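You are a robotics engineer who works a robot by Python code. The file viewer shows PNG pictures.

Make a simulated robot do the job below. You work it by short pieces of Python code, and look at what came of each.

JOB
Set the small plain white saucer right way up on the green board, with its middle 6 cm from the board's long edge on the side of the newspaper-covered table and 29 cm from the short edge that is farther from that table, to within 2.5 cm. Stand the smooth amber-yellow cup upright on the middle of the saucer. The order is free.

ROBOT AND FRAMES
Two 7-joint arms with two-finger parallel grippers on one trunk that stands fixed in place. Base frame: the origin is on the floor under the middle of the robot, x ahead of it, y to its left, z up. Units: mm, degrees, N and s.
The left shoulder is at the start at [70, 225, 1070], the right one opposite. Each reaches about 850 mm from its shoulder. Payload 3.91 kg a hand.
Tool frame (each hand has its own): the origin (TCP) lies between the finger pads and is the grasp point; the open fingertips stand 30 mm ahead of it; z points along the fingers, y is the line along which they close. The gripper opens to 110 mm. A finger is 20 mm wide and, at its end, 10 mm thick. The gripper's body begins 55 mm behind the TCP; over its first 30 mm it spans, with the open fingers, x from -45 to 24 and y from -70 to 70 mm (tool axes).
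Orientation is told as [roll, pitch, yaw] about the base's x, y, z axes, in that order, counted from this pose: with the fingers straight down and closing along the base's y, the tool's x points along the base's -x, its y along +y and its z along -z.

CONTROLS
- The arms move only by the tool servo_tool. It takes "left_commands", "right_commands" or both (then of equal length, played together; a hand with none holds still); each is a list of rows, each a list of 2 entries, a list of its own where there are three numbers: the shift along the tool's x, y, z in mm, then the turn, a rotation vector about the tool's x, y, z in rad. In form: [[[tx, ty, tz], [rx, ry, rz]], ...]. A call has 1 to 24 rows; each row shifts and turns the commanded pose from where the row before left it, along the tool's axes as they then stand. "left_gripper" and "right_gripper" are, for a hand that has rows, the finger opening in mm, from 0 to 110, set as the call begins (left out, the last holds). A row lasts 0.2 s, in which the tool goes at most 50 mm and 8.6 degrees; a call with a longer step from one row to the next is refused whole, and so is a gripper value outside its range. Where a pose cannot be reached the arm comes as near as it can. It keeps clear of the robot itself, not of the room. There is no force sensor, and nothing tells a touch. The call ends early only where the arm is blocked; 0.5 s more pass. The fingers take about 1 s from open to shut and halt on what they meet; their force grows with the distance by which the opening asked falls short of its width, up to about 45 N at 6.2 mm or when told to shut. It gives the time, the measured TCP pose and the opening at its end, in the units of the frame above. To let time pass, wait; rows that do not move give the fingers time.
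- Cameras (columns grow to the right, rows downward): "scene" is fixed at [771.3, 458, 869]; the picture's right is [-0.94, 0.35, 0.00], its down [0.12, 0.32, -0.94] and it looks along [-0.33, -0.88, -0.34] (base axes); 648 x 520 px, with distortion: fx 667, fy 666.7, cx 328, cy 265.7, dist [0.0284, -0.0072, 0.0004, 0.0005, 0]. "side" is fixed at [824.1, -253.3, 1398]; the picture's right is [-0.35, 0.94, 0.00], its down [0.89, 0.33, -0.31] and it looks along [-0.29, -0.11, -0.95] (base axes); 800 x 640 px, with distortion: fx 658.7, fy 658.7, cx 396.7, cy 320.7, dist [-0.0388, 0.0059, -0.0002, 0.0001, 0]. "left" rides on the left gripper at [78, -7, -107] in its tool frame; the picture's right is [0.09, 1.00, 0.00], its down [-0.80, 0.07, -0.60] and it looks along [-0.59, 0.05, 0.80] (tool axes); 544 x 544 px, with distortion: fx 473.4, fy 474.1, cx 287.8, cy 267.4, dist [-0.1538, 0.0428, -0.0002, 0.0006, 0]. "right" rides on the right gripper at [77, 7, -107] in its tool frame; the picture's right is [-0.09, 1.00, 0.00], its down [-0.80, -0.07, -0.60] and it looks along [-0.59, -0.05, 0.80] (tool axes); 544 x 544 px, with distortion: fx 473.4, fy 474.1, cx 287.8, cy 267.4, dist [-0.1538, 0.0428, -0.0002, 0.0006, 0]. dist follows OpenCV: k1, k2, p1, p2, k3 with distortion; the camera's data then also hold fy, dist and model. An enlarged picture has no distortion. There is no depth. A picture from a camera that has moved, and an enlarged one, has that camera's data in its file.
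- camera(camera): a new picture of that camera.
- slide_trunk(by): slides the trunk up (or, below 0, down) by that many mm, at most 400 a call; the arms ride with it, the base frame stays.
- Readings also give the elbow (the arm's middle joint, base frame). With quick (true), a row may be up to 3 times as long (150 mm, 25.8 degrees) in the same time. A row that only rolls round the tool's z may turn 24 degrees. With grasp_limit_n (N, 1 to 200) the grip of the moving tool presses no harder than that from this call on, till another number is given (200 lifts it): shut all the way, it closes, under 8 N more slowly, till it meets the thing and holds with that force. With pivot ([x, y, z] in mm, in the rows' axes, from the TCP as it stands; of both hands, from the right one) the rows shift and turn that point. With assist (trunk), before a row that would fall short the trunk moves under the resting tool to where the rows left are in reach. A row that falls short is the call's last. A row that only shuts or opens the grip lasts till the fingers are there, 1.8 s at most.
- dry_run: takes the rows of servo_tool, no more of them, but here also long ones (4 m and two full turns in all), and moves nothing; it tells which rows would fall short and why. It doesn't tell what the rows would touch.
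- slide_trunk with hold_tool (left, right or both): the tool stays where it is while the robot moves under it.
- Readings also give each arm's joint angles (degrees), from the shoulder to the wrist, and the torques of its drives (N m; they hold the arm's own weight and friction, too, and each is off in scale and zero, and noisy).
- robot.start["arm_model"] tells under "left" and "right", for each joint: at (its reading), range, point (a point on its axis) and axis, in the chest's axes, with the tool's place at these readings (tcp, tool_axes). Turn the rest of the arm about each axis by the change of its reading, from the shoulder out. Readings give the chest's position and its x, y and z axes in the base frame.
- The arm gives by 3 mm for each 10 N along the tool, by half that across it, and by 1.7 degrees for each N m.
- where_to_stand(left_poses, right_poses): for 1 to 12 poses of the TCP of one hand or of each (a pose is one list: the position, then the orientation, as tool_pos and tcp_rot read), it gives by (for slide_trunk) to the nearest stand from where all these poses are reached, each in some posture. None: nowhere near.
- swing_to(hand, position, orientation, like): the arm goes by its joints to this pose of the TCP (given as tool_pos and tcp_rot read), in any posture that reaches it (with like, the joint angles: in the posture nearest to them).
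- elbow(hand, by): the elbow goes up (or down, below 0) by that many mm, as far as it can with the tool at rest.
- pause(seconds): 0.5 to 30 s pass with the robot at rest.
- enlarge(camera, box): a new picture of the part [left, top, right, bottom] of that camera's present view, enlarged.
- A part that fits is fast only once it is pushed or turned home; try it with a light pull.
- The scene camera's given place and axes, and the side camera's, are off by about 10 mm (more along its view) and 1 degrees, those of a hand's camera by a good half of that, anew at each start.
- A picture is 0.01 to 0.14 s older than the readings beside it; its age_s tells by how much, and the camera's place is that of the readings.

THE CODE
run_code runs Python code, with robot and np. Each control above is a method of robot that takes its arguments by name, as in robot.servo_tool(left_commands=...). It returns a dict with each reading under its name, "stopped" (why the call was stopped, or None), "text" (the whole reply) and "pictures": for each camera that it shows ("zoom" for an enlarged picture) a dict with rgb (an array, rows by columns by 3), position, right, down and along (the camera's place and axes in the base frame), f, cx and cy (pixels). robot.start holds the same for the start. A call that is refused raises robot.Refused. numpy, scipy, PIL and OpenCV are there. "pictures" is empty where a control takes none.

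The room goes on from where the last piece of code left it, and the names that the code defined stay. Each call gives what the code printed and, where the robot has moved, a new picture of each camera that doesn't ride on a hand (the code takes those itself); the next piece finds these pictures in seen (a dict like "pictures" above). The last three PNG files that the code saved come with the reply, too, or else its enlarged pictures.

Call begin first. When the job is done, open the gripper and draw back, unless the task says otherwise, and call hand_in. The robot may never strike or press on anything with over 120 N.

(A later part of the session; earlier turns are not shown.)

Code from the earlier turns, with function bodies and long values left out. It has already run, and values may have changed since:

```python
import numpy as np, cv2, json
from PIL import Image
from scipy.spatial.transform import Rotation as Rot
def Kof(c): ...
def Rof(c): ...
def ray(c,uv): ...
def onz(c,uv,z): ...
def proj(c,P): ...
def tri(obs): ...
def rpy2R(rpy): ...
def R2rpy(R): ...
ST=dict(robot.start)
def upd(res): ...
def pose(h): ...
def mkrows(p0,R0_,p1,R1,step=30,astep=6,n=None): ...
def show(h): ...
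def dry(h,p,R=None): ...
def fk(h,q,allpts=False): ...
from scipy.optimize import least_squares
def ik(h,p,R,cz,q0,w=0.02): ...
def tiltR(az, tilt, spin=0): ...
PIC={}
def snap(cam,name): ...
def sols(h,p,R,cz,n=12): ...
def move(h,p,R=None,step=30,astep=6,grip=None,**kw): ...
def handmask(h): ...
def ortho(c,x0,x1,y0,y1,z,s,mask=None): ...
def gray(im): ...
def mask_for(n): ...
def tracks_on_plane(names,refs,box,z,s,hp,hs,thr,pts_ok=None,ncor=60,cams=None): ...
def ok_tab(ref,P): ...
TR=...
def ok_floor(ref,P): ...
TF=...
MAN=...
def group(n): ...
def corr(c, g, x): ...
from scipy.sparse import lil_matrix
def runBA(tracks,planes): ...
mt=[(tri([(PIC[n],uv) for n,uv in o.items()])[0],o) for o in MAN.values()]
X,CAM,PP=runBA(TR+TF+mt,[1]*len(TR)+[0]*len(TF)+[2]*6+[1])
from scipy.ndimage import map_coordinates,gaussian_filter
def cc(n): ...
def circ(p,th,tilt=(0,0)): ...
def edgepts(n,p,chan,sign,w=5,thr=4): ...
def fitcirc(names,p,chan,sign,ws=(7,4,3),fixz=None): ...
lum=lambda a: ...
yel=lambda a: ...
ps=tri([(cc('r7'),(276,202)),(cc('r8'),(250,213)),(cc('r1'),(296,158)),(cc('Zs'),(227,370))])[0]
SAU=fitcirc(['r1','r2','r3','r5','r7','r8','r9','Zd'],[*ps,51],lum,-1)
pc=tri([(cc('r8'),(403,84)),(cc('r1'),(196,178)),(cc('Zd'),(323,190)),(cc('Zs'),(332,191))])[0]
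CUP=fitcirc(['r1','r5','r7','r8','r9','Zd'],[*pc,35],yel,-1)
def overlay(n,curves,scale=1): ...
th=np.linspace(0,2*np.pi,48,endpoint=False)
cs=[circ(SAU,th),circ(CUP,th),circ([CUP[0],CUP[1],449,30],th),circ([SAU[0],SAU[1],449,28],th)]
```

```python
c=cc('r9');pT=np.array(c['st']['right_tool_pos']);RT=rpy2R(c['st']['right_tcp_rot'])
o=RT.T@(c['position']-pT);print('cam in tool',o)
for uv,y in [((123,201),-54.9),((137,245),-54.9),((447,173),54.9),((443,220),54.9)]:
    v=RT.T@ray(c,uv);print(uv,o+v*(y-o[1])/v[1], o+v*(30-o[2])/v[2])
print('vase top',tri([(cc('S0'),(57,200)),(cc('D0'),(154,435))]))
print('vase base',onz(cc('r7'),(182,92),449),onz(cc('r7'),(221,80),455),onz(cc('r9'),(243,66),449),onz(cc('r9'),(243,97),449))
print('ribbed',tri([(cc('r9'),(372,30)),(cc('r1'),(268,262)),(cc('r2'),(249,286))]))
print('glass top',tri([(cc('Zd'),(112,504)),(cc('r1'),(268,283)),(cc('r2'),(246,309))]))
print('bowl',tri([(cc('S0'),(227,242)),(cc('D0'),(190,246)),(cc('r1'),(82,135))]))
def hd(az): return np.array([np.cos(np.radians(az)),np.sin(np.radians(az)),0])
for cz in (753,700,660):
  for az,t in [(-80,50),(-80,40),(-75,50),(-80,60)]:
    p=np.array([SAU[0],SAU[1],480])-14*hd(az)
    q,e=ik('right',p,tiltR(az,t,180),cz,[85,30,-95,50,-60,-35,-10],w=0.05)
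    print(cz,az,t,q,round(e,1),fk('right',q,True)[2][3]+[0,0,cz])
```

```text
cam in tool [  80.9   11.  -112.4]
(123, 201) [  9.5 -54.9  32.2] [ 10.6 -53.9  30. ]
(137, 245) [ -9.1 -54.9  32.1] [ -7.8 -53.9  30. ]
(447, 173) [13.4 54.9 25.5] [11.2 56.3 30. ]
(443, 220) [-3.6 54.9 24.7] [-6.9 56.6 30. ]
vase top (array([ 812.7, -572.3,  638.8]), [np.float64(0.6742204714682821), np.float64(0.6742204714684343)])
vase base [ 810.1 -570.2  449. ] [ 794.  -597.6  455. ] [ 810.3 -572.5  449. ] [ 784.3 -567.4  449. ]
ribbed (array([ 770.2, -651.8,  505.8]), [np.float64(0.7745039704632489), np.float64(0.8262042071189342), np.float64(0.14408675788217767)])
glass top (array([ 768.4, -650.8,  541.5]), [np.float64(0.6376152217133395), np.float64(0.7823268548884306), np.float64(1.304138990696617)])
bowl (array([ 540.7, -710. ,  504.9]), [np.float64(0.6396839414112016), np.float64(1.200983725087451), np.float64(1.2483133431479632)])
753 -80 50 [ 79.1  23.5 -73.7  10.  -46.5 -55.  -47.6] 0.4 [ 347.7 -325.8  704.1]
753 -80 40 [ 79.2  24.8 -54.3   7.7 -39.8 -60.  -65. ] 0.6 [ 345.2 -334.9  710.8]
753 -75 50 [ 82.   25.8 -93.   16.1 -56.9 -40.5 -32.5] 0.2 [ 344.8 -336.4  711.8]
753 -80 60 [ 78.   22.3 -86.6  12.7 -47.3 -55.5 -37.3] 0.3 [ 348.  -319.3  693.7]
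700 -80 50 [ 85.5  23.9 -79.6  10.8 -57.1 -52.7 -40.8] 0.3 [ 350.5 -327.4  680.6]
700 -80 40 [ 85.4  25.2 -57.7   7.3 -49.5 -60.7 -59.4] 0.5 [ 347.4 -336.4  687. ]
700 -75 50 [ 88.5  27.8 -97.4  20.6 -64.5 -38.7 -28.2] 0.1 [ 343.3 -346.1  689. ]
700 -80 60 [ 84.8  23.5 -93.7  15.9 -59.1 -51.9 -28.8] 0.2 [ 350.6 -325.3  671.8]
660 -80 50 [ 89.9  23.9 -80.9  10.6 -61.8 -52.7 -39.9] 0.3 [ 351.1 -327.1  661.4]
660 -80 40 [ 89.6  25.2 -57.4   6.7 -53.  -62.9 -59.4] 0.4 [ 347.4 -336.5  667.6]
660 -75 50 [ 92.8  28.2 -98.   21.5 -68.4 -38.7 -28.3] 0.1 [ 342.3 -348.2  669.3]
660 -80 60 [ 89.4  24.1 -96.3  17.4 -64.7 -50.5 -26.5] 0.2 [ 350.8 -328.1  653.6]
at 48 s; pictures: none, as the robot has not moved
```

```python
def grip_pts(op):
    P=[]
    for s in(-1,1):
        for z in np.arange(-55,30.1,2.5):
            t=10 if z>8 else 15
            for x in(-10,-5,0,5,10):
                for y in(op/2,op/2+t/2,op/2+t):P.append((x,s*y,z))
    for z in(-55,-70,-85,-100,-120):
        for x in np.linspace(-45,24,8):
            for y in np.linspace(-72,72,19):P.append((x,y,z))
    for x in(65,85,105):
        for y in(-15,10,35):
            for z in(-140,-100):P.append((x,y,z))
    return np.array(P,float)
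OBS={'cup':(630.5,-644.3,33,36,519),'vase':(811,-572,28,50,639),'ribbed':(770,-652,38,38,506),'glass':(768,-651,22,22,542),'bowl':(540.7,-710,40,53,499),'bowlin':(540.7,-710,38,38,506),'pink':(460,-793,67,67,558)}
def clear(p,R,op,skip=()):
    P=grip_pts(op)@R.T+p;out={}
    for k,(x,y,r0,r1,zt) in OBS.items():
        if k in skip: continue
        r=r0+(r1-r0)*np.clip((P[:,2]-449)/(zt-449),0,1)
        dh=np.hypot(P[:,0]-x,P[:,1]-y)-r;dv=P[:,2]-zt
        d=np.where(dv>0,np.hypot(np.maximum(dh,0),dv),dh);out[k]=round(float(d.min()))
    out['zmin']=round(float(P[:,2].min()),1);return out
for az,t in [(-70,50),(-73,50),(-76,50),(-73,55),(-76,55),(-73,45)]:
    tr=np.radians(t);z=449+4.5+30*np.cos(tr)+10*np.sin(tr);f=30*np.sin(tr)-10*np.cos(tr)+0.5*(13/np.tan(tr)-13*np.tan(tr))+2
    p=np.array([SAU[0],SAU[1],z])-f*hd(az);R=tiltR(az,t,180)
    q,e=ik('right',p,R,700,[88,28,-97,30,-60,-38,-28],w=0.05)
    print(az,t,round(f,1),p,q,round(e,1),clear(p,R,110))
# board edges
def lineedge(n,P0,P1,z,w=8):
    c=cc(n);a=c['rgb'].astype(float);im=gaussian_filter(a[...,1]-a[...,0]*.5-a[...,2]*.3,0.7);m=mask_for(n);out=[]
    d=(np.array(P1)-P0)/np.linalg.norm(np.array(P1)-P0);nr=np.array([-d[1],d[0]]);s=np.arange(-w,w,.25)
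    for t in np.linspace(0,1,25):
        P=np.array(P0)+(np.array(P1)-P0)*t;Q=np.c_[P+s[:,None]*nr,np.full(len(s),z)];uv=proj(c,Q)
        if uv.min()<2 or uv[:,0].max()>im.shape[1]-2 or uv[:,1].max()>im.shape[0]-2: continue
        if m is not None and m[uv[:,1].astype(int),uv[:,0].astype(int)].min()==0: continue
        g=abs(np.gradient(map_coordinates(im,[uv[:,1],uv[:,0]],order=3,prefilter=False)));out.append(s[np.argmax(g)])
    return np.array(out)
A=PP[-7];B=PP[-6];v=(B-A)[:2]/np.linalg.norm((B-A)[:2]);u=np.array([v[1],-v[0]])
for n in('D0','S0','r3','r4','l1'): print(n,lineedge(n,A[:2]+20*u,A[:2]+420*u,447.3))
TG=A[:2]+290*u+60*v;print('target',TG)
for n,uv in [('D0',(440,597)),('D0',(312,638)),('r3',(440,190)),('r3',(290,322))]: print('basket',onz(cc(n),uv,455))
Image.fromarray(overlay('D0',[circ([*TG,465,51.4],th)],1)).save('a.png')
```

```text
-70 50 16.3 [ 686.2 -553.7  480.4] [ 89.6  35.1 -98.2  34.  -64.5 -39.3 -27.1] 0.0 {'cup': 7, 'vase': 25, 'ribbed': 54, 'glass': 69, 'bowl': 97, 'bowlin': 104, 'pink': 191, 'zmin': 453.5}
-73 50 16.3 [ 687.  -553.4  480.4] [ 88.9  31.3 -97.3  27.3 -65.  -39.6 -27.2] 0.0 {'cup': 10, 'vase': 24, 'ribbed': 51, 'glass': 66, 'bowl': 98, 'bowlin': 105, 'pink': 192, 'zmin': 453.5}
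-76 50 16.3 [ 687.8 -553.2  480.4] [ 88.   26.7 -95.   18.7 -64.4 -40.7 -29.2] 0.0 {'cup': 13, 'vase': 23, 'ribbed': 48, 'glass': 63, 'bowl': 100, 'bowlin': 107, 'pink': 193, 'zmin': 453.5}
-73 55 16.1 [ 687.  -553.6  478.9] [ 88.3  32.4 -99.6  31.7 -63.7 -43.8 -23.9] 0.0 {'cup': 9, 'vase': 23, 'ribbed': 50, 'glass': 65, 'bowl': 97, 'bowlin': 105, 'pink': 191, 'zmin': 453.5}
-76 55 16.1 [ 687.8 -553.4  478.9] [ 87.4  28.1 -98.2  23.8 -63.8 -44.1 -24.9] 0.0 {'cup': 12, 'vase': 23, 'ribbed': 47, 'glass': 62, 'bowl': 99, 'bowlin': 106, 'pink': 193, 'zmin': 453.5}
-73 45 16.1 [ 687.  -553.6  481.8] [ 89.3  29.  -94.3  20.3 -65.8 -35.8 -32.1] 0.0 {'cup': 11, 'vase': 24, 'ribbed': 52, 'glass': 67, 'bowl': 99, 'bowlin': 106, 'pink': 193, 'zmin': 453.5}
D0 [-1.8 -1.5 -1.8 -1.8 -1.5 -1.8 -1.8 -1.8 -1.8 -2.  -1.8 -2.  -1.8 -2.
 -2.  -2.  -2.  -2.  -2.2 -2.  -2.  -2.  -2.  -2.  -2. ]
S0 [-1.8 -2.5 -2.2 -2.5 -2.2 -2.2 -2.2 -2.  -1.8 -1.2 -1.5 -1.8 -1.8 -1.8
 -1.2 -1.  -1.  -1.2 -1.5 -1.2 -1.  -1.  -0.8 -0.8 -1. ]
r3 [-3.  -3.  -2.8 -2.8 -2.8 -3.  -2.5 -2.8 -2.8 -2.8 -2.5 -2.5 -2.5 -2.5
 -2.2 -2.2 -2.8]
r4 [-1.2 -1.2 -2.5 -2.5 -2.5 -2.5 -2.2 -2.5 -2.5 -2.2 -2.2 -2.  -1.5 -1.5
 -1.5 -1.8 -1.8]
l1 [-2.2 -2.2 -2.5 -2.2 -2.5 -2.5 -2.5 -2.5 -2.2 -2.5 -2.2 -2.5 -2.5 -2.2
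 -2.2 -2.5 -2.2 -2.8]
target [ 778.1 -255.4]
basket [ 866.4 -189.1  455. ]
basket [ 974.7 -328.5  455. ]
basket [ 860.3 -172.   455. ]
basket [1039.6 -406.7  455. ]
at 48 s; pictures: a.png
```

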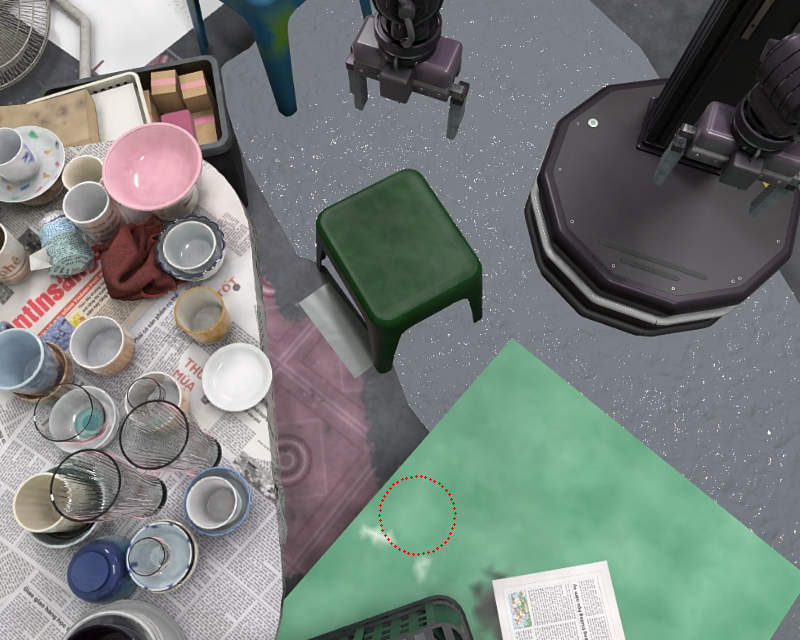

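```python
TG=A[:2]+290*u+58*v
AZ,TL=-73,50;RG=tiltR(AZ,TL,180);PG=np.array([SAU[0],SAU[1],480.5])-16*hd(AZ)
move('right',(640,-490,590),RG)
res=upd(robot.slide_trunk(by=-40,hold_tool='both'));show('right')
dry('right',PG,RG)
move('right',PG-70*RG[:,2],RG,step=15)
dry('right',PG,RG)
c=snap('right','r10')
Image.fromarray(overlay('r10',[circ(SAU,th),circ(CUP,th)],2)[:760]).save('r10.png')
```

```text
right pos [640.0, -490.8, 590.6] rot [0.1, 50.0, 106.8] open 109.8 q [107.3, 36.0, -119.4, 57.9, -84.1, -28.0, 3.4] elb [310.8, -386.8, 816.4] chest [1.9, -0.4, 751.5] stop None
right pos [640.5, -490.8, 590.6] rot [0.1, 49.9, 107.2] open 109.8 q [114.7, 33.4, -128.2, 58.6, -83.6, -20.1, 3.6] elb [311.6, -378.4, 809.3] chest [1.0, -0.1, 713.6] stop None
every row is in reach
right pos [670.9, -501.5, 526.6] rot [0.2, 49.9, 107.2] open 109.8 q [103.7, 28.2, -128.9, 45.0, -75.0, -18.8, -0.1] elb [338.5, -352.8, 764.4] chest [1.1, -0.1, 713.7] stop None
every row is in reach
at 53 s; pictures: scene, side, r10.png
```

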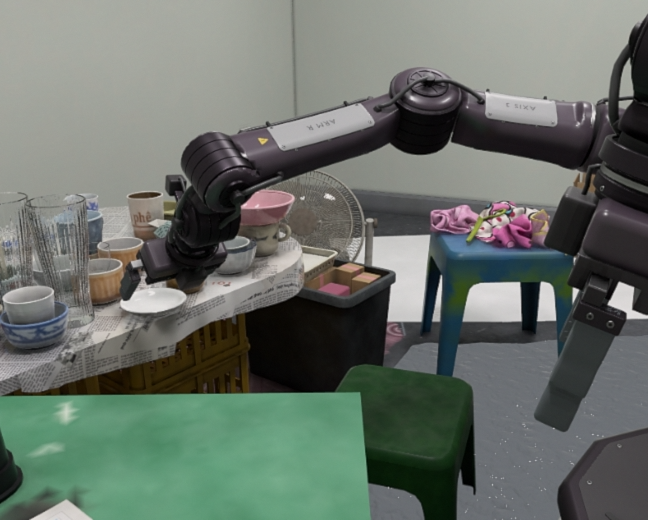

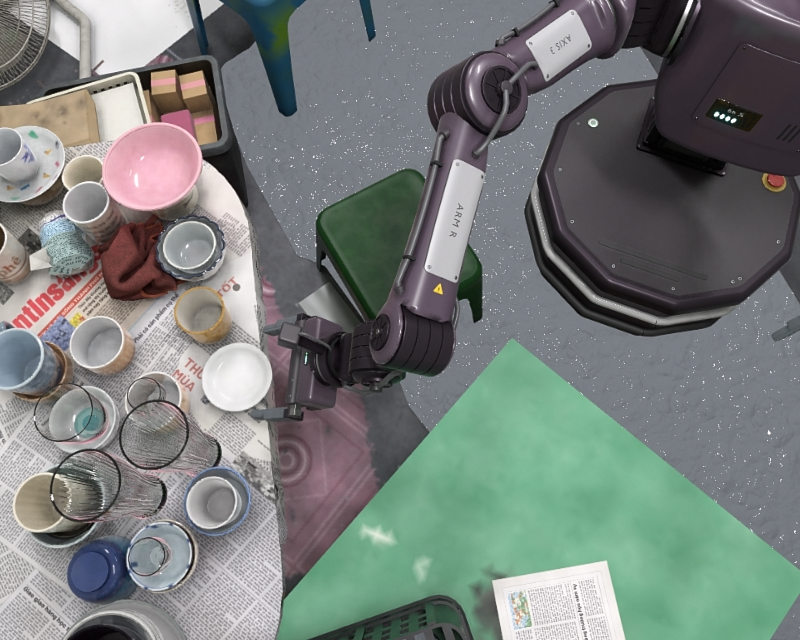

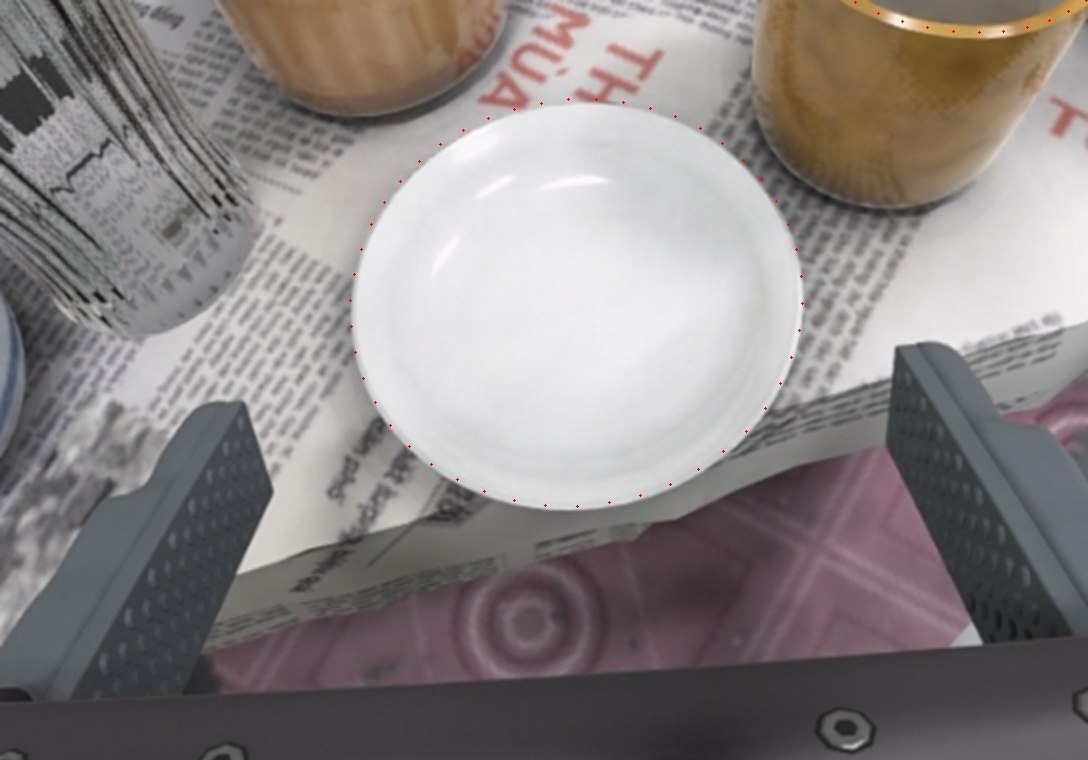

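```python
move('right',PG-30*RG[:,2],RG,step=10)
c=snap('right','r11')
def intool(n,P):
    s=PIC[n]['st'];return rpy2R(s['right_tcp_rot']).T@(np.array(P)-s['right_tool_pos'])
s1=fitcirc(['r11'],SAU,lum,-1,fixz=467);print(intool('r11',s1[:3]),intool('r11',SAU[:3]))
Image.fromarray(overlay('r11',[circ(s1,th)],2)[:760]).save('r11.png')
a=robot.enlarge(camera='side',box=[170,290,330,450])
Image.fromarray(a['pictures']['zoom']['rgb']).save('z.png')
```

```text
right pos [680.9, -533.2, 498.4] rot [0.2, 49.9, 107.2] open 109.8 q [98.0, 27.5, -127.4, 35.5, -69.5, -18.4, -6.5] elb [339.6, -348.6, 739.0] chest [2.4, -0.7, 712.1] stop None
[690.48, -568.87, 467.0, 51.23] {'r11': (108, -0.0, 0.1)}
[-0.2  1.2 48.5] [ 0.1  0.1 48.8]
at 54 s; pictures: scene, side, r11.png, z.png
```

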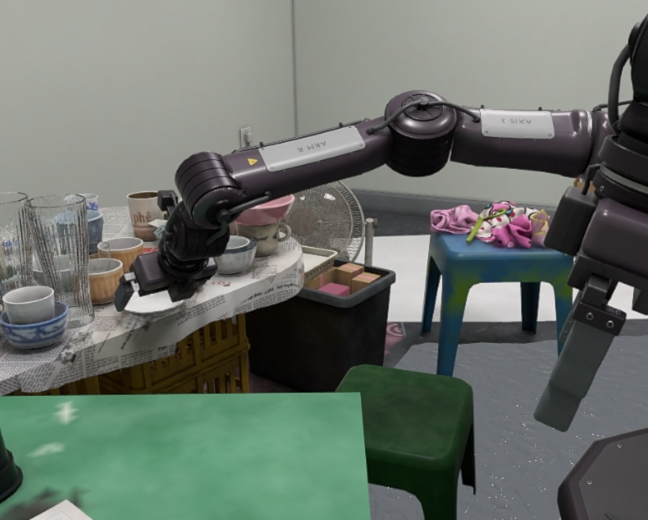

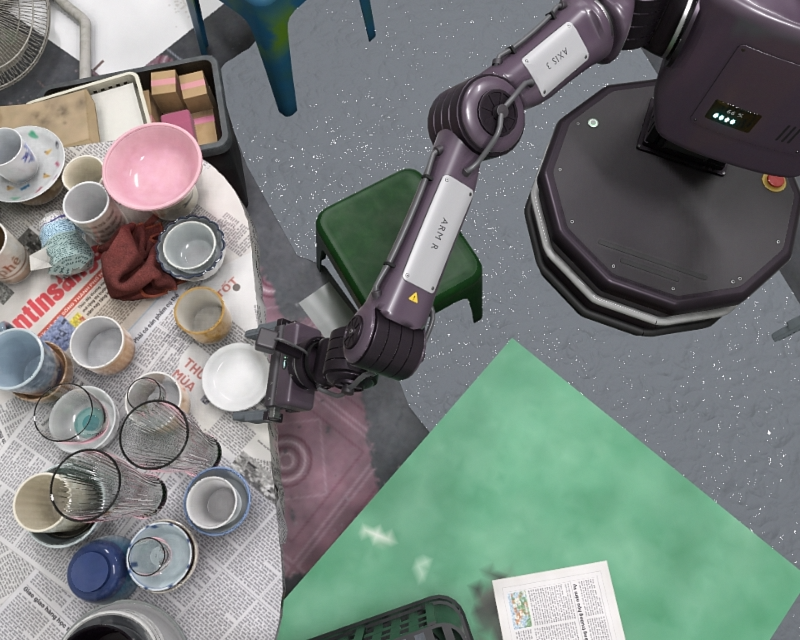

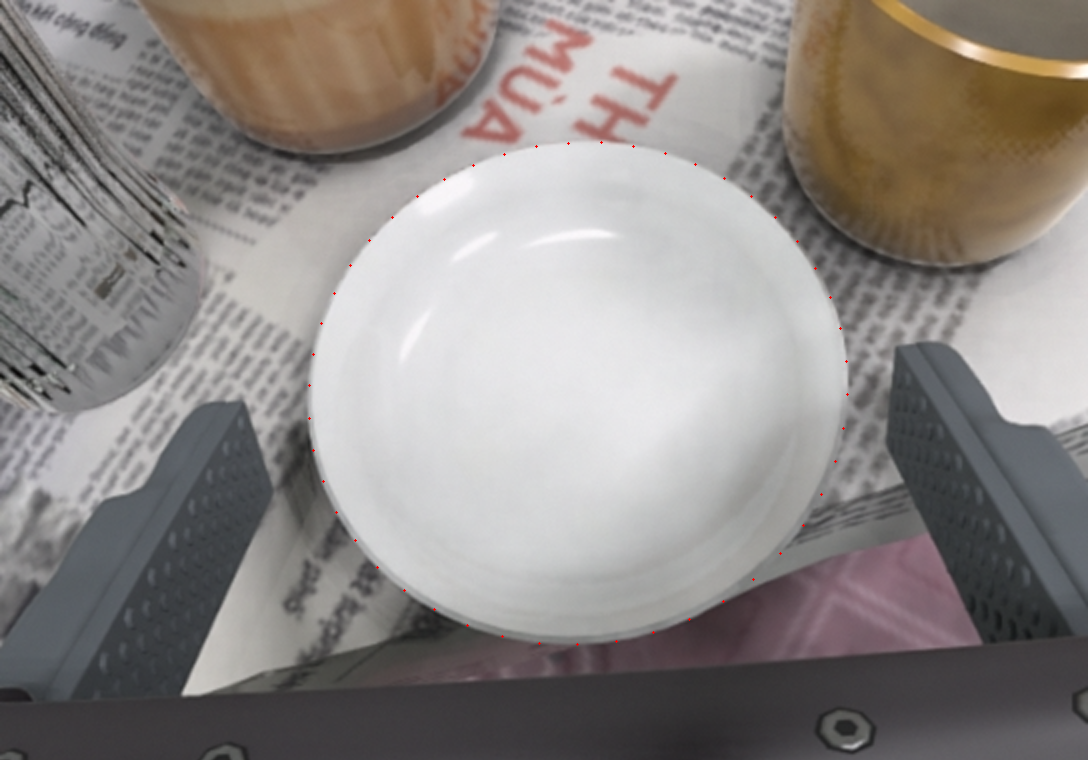

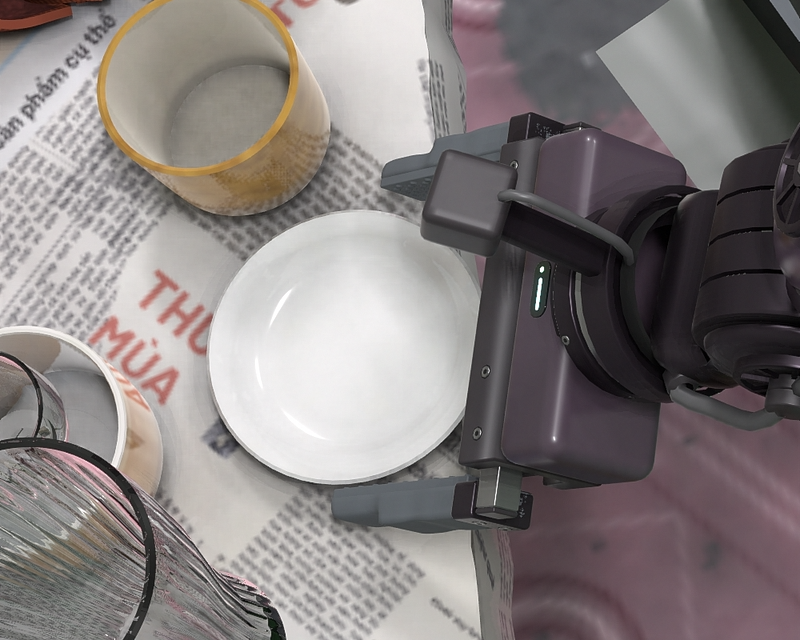

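```python
def rel(h,d,n=1,**kw):
    res=upd(robot.servo_tool(**{h+'_commands':[[(np.array(d,float)/n).tolist(),[0,0,0]]]*n},**kw));show(h)
    if res['stopped']: print(res['text'])
    return res
rel('right',[0,0,15],3)
c=snap('right','r12');s1=fitcirc(['r12'],s1,lum,-1,fixz=467);d=intool('r12',s1[:3]);print(d)
if abs(d[1]-1.2)<1.5:
    rel('right',[-d[0]*0+0,0,min(15,d[2]-20.5)],4)
    c=snap('right','r13');s1=fitcirc(['r13'],s1,lum,-1,fixz=467);print(intool('r13',s1[:3]))
    Image.fromarray(overlay('r13',[circ(s1,th)],2)[:760]).save('r13.png')
a=robot.enlarge(camera='side',box=[170,290,330,450]);Image.fromarray(a['pictures']['zoom']['rgb']).save('z.png')
a=robot.enlarge(camera='scene',box=[95,245,215,341]);Image.fromarray(a['pictures']['zoom']['rgb']).save('z2.png')
```

```text
right pos [683.6, -542.6, 489.4] rot [0.3, 49.9, 107.2] open 109.8 q [95.8, 26.6, -127.6, 31.3, -67.3, -17.0, -8.5] elb [343.3, -344.2, 727.4] chest [2.4, -0.7, 712.1] stop None
[692.84, -569.4, 467.0, 50.98] {'r12': (95, 0.05, 0.23)}
[ 1.1 -1.1 36.1]
at 55 s; pictures: scene, side, r12.png, z.png, z2.png
```

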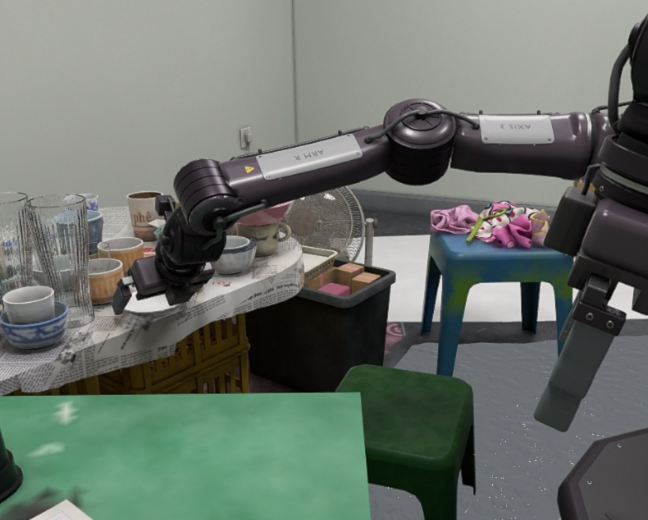

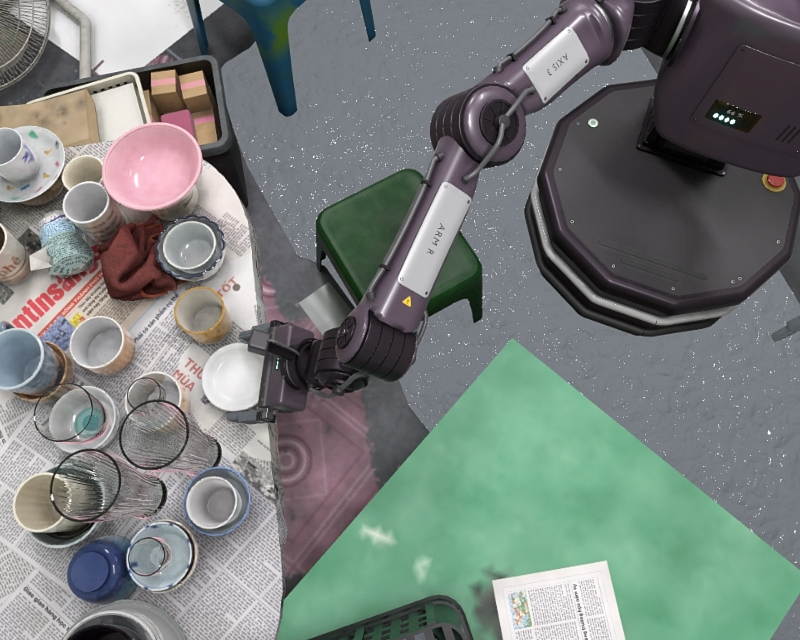

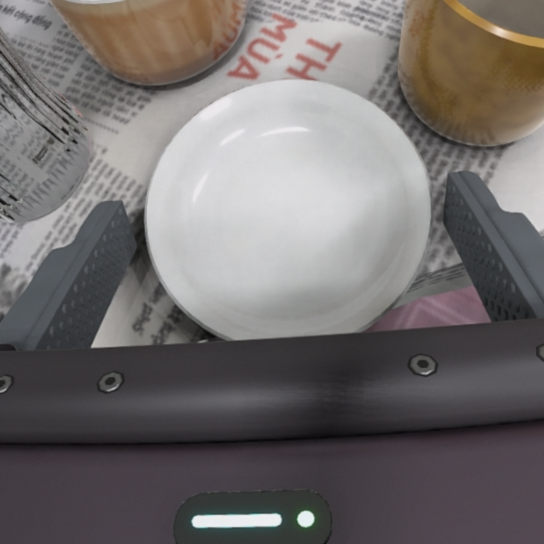

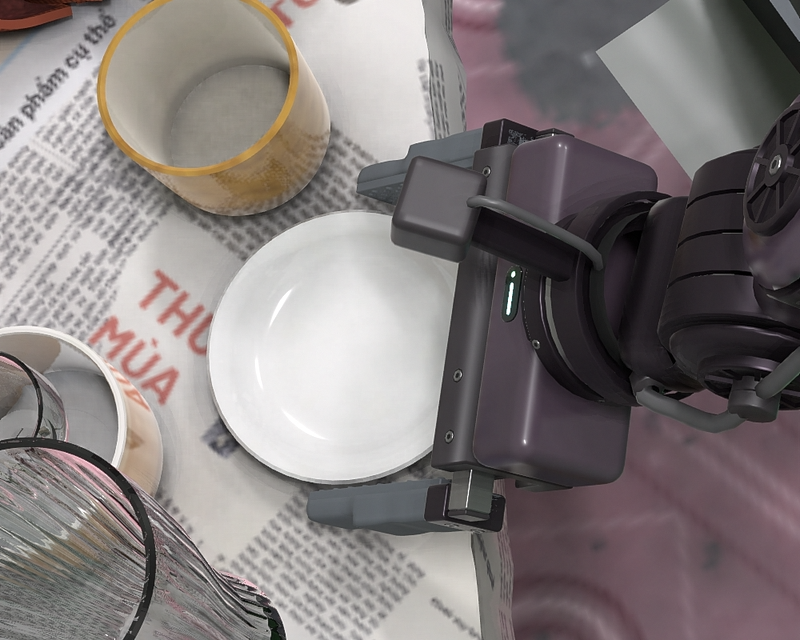

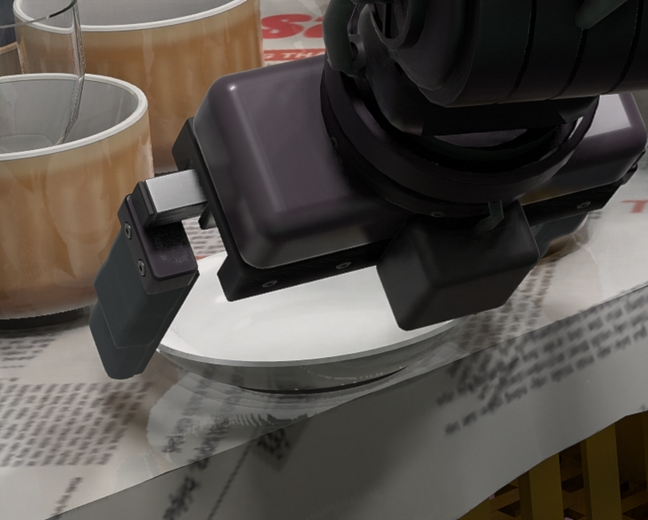

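```python
res=upd(robot.pause(seconds=0.5));show('right')
c=snap('right','r13');s1=fitcirc(['r13'],s1,lum,-1,fixz=467);print(intool('r13',s1[:3]))
for n in ('r9','r10','r11','r12','r13'): print(n,intool(n,PIC[n]['position']),PIC[n]['position'])
Image.fromarray(overlay('r13',[circ(s1,th)],2)[:760]).save('r13.png')
a=robot.enlarge(camera='right',box=[90,150,210,270]);Image.fromarray(a['pictures']['zoom']['rgb']).save('z.png')
a=robot.enlarge(camera='right',box=[370,140,490,260]);Image.fromarray(a['pictures']['zoom']['rgb']).save('z2.png')
```

```text
right pos [683.5, -542.4, 489.5] rot [0.3, 49.8, 107.2] open 109.8 q [95.9, 26.6, -127.6, 31.4, -67.3, -17.1, -8.5] elb [343.3, -344.2, 727.4] chest [2.4, -0.7, 712.1] stop None
[692.85, -569.51, 467.0, 50.87] {'r13': (100, 0.03, 0.28)}
[ 1.3 -1.1 36.4]
r9 [  78.5    7.8 -105.1] [ 587.1 -571.5  727.4]
r10 [  76.5    5.7 -104.6] [ 656.7 -473.7  652.5]
r11 [  76.4    6.9 -106. ] [ 665.2 -504.7  625.1]
r12 [  77.8    5.4 -103.8] [ 670.3 -516.   615.8]
r13 [  77.6    5.5 -104. ] [ 670.1 -515.8  615.9]
at 56 s; pictures: scene, side, r13.png, z.png, z2.png
```

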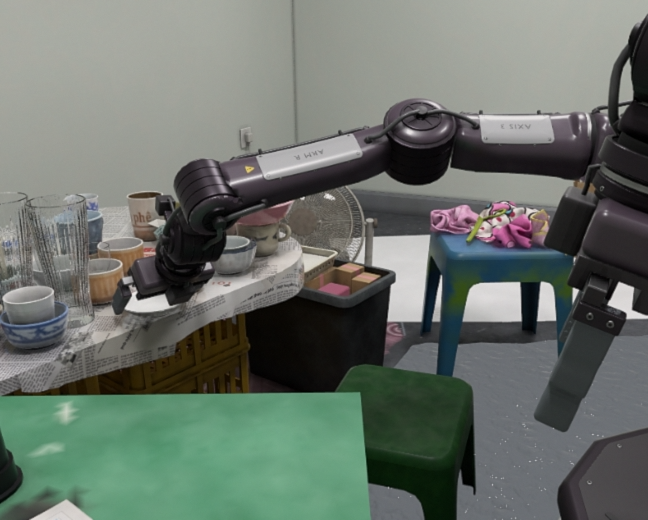

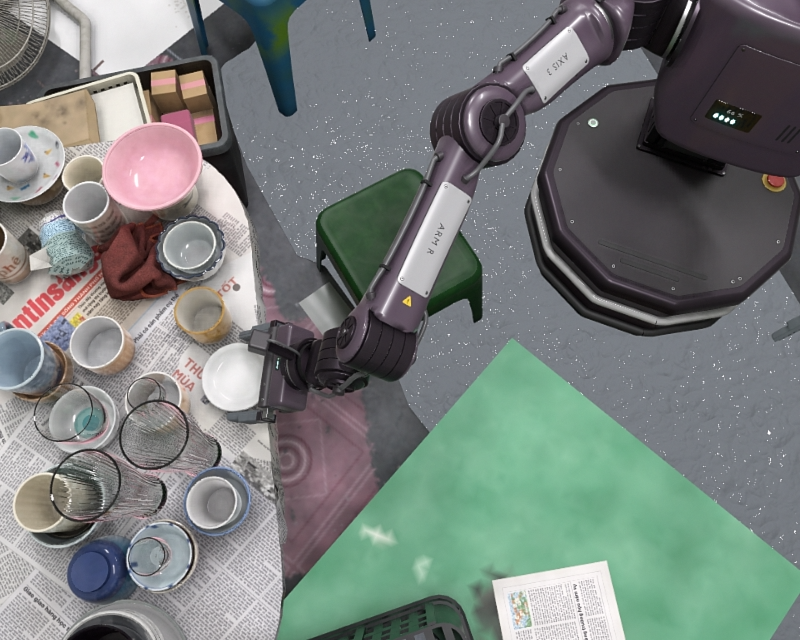

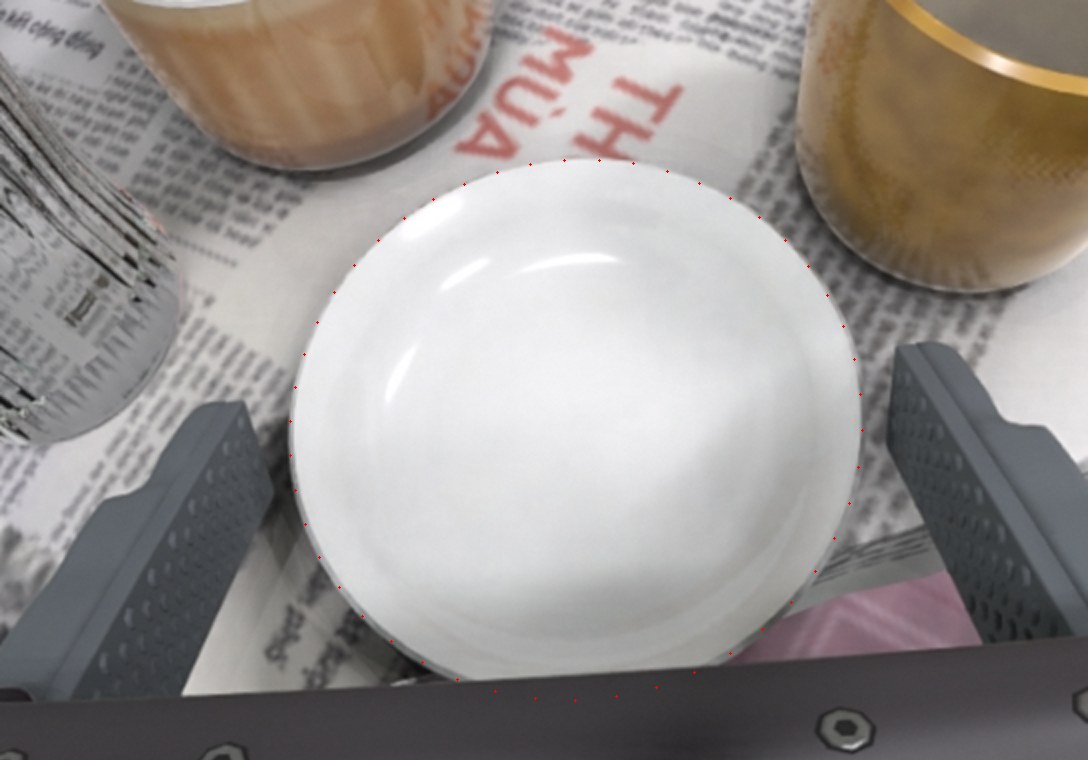

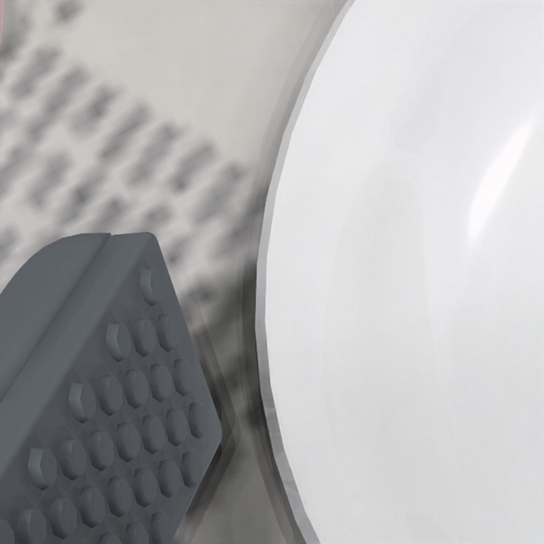

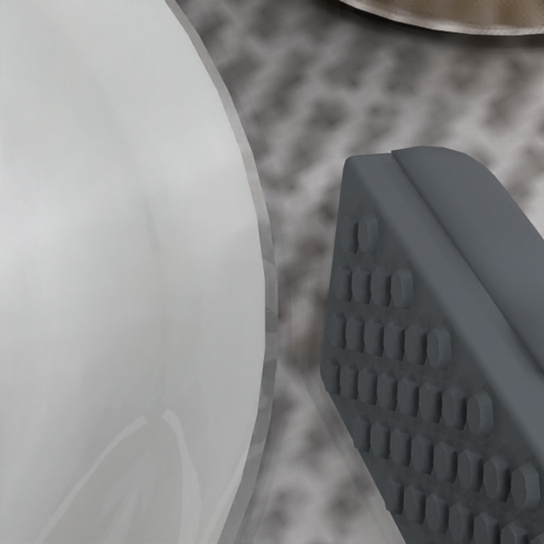

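```python
rel('right',[0,-0.3,13.5],4)
c=snap('right','r14')
a=robot.enlarge(camera='scene',box=[95,245,215,341]);Image.fromarray(a['pictures']['zoom']['rgb']).save('z2.png')
a=robot.enlarge(camera='side',box=[170,290,330,450]);Image.fromarray(a['pictures']['zoom']['rgb']).save('z.png')
```

```text
right pos [688.4, -552.7, 480.6] rot [0.3, 50.0, 107.1] open 109.8 q [91.4, 26.1, -120.1, 24.8, -65.1, -21.2, -15.1] elb [346.2, -342.9, 709.4] chest [1.7, 0.7, 717.7] stop None
at 57 s; pictures: scene, side, r14.png, z2.png, z.png
```

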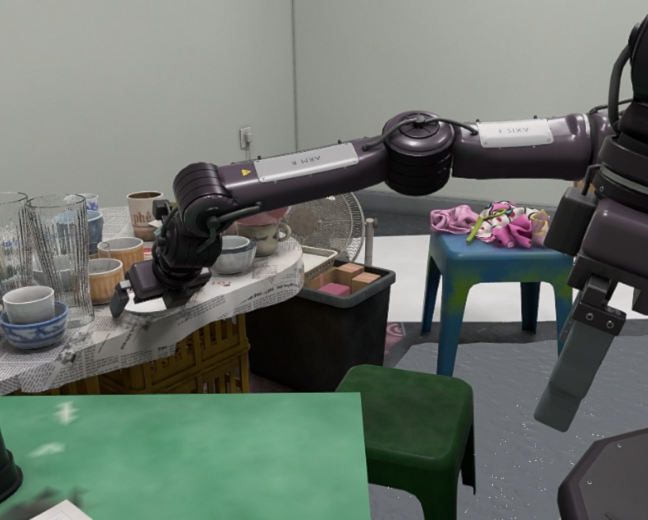

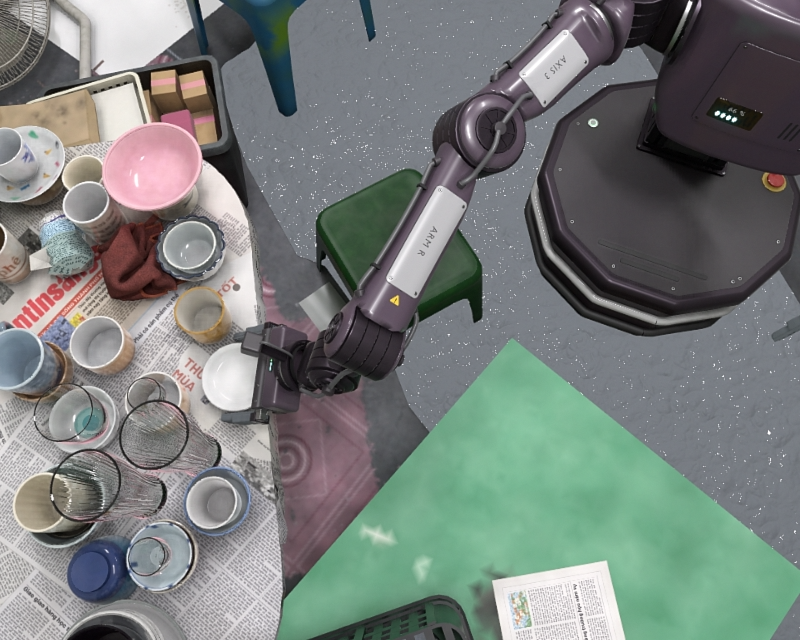

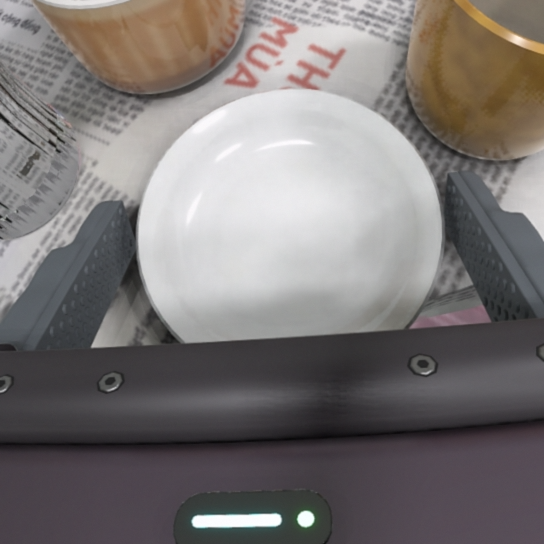

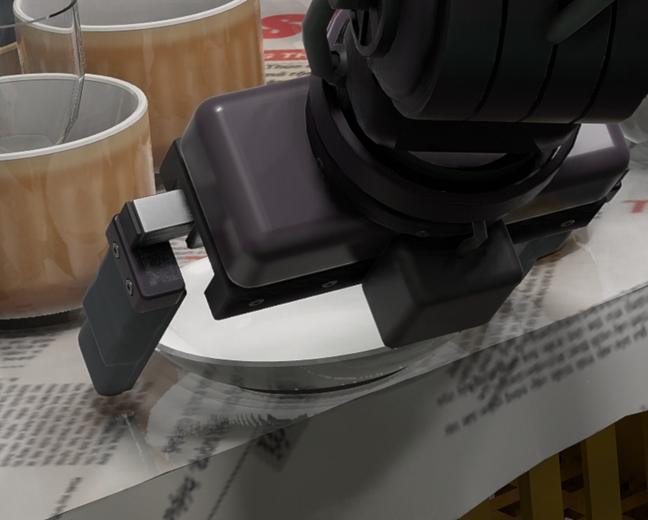

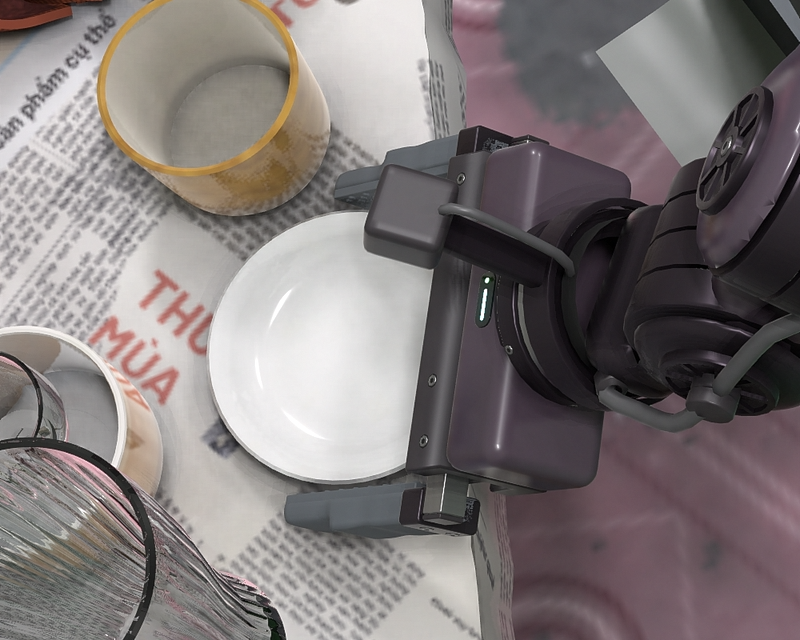

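```python
Z=[[0,0,0],[0,0,0]]
res=upd(robot.servo_tool(right_commands=[Z]*8,right_gripper=85,grasp_limit_n=20));show('right')
PICKZ=ST['right_tool_pos'][2]
snap('right','r15')
if ST['right_opening']>96:
    p,R=pose('right');move('right',p+[0,0,12]-3*hd(AZ),RG,step=3)
    snap('right','r16')
a=robot.enlarge(camera='scene',box=[95,245,215,341]);Image.fromarray(a['pictures']['zoom']['rgb']).save('z2.png')
```

```text
right pos [688.0, -552.7, 480.8] rot [-0.2, 50.1, 106.8] open 102.4 q [91.7, 26.8, -120.2, 26.1, -65.1, -21.8, -14.3] elb [346.6, -343.4, 713.1] chest [1.7, 0.7, 717.7] stop None
right pos [686.9, -550.3, 492.2] rot [-0.1, 50.1, 106.8] open 102.4 q [93.3, 27.1, -120.0, 27.4, -66.4, -22.2, -14.2] elb [345.6, -344.7, 721.4] chest [1.7, 0.6, 717.6] stop None
at 61 s; pictures: scene, side, r15.png, r16.png, z2.png
```

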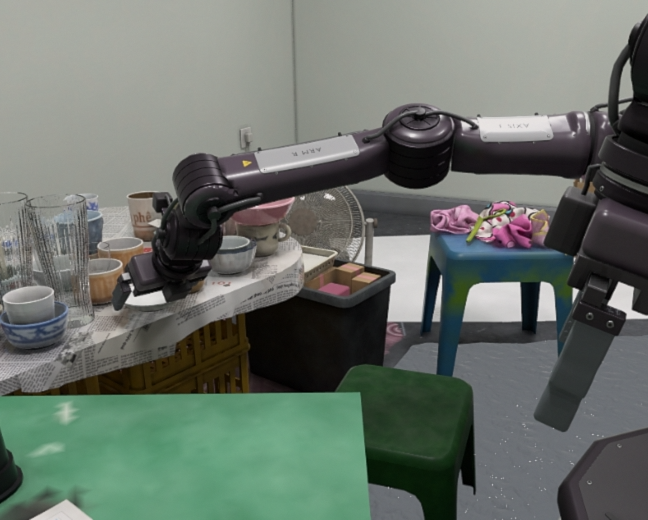

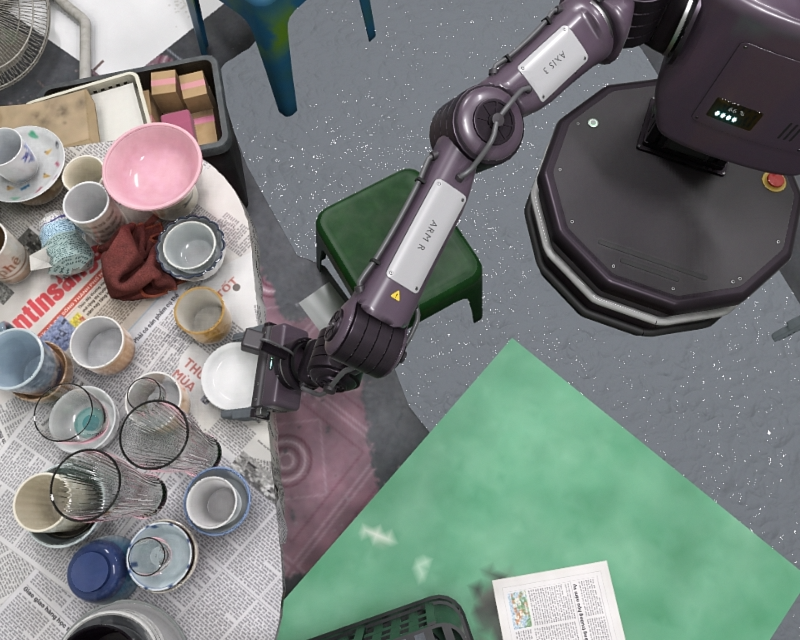

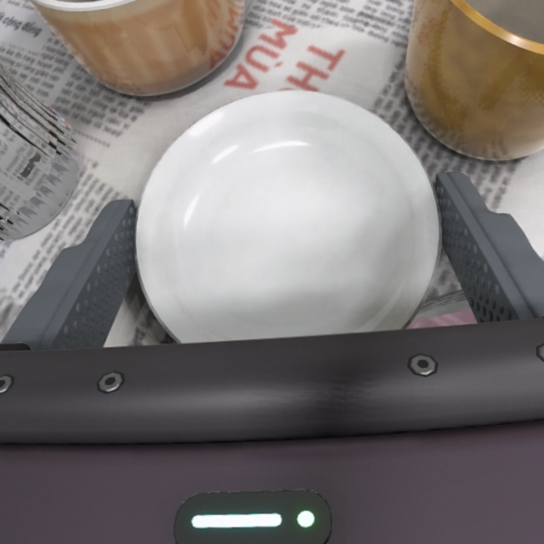

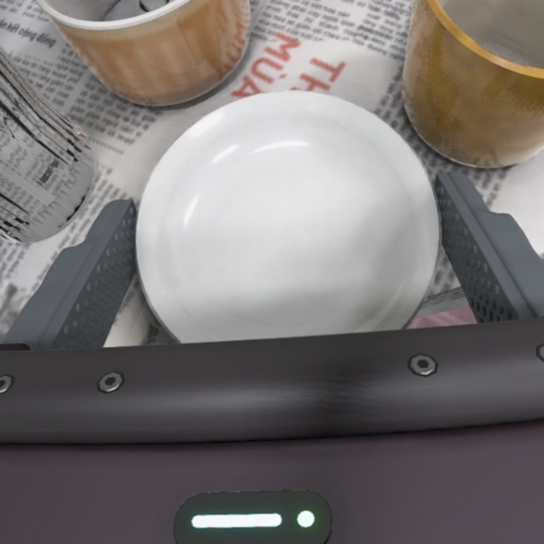

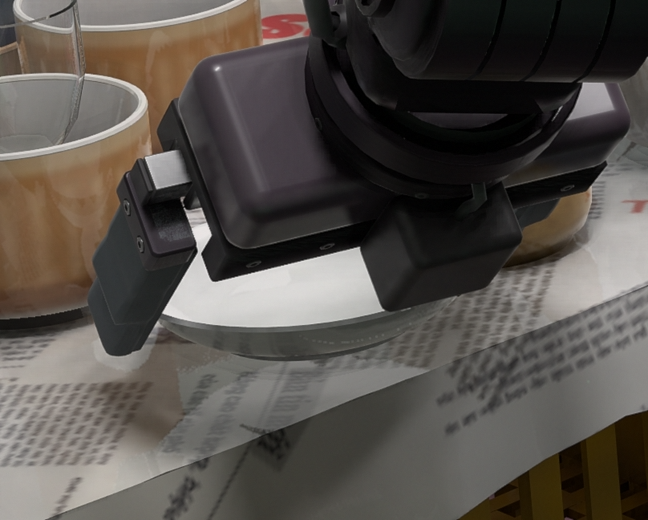

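```python
AZ2=-12;RP=tiltR(AZ2,50,180);PT=np.r_[TG,0]-16.7*hd(AZ2)
move('right',(675,-500,515),RG,step=10)
d=dry('right',(705,-390,520),tiltR(-42,50,180))
if 'every row' in d['text']:
    move('right',(705,-390,520),tiltR(-42,50,180),step=14,astep=4)
    d=dry('right',PT+[0,0,520],RP)
    if 'every row' in d['text']:
        move('right',PT+[0,0,520],RP,step=14,astep=4)
snap('right','r17');snap('left','l7')
```

```text
right pos [673.7, -501.0, 515.9] rot [0.4, 49.8, 107.2] open 102.4 q [98.8, 29.6, -117.7, 41.7, -76.0, -27.3, -4.9] elb [340.7, -359.5, 746.7] chest [1.7, 0.7, 717.6] stop None
every row is in reach
right pos [705.6, -388.8, 519.8] rot [-0.3, 50.1, 138.0] open 102.4 q [105.0, 37.7, -118.7, 70.3, -60.9, -30.5, -18.1] elb [312.0, -395.9, 772.6] chest [2.5, -1.4, 719.3] stop None
every row is in reach
right pos [762.4, -253.6, 521.1] rot [-0.1, 49.9, 167.6] open 102.4 q [104.8, 31.0, -119.0, 69.4, -42.9, -20.1, -40.0] elb [331.2, -363.8, 771.6] chest [2.1, 0.2, 712.3] stop None
at 67 s; pictures: scene, side, r17.png, l7.png
```

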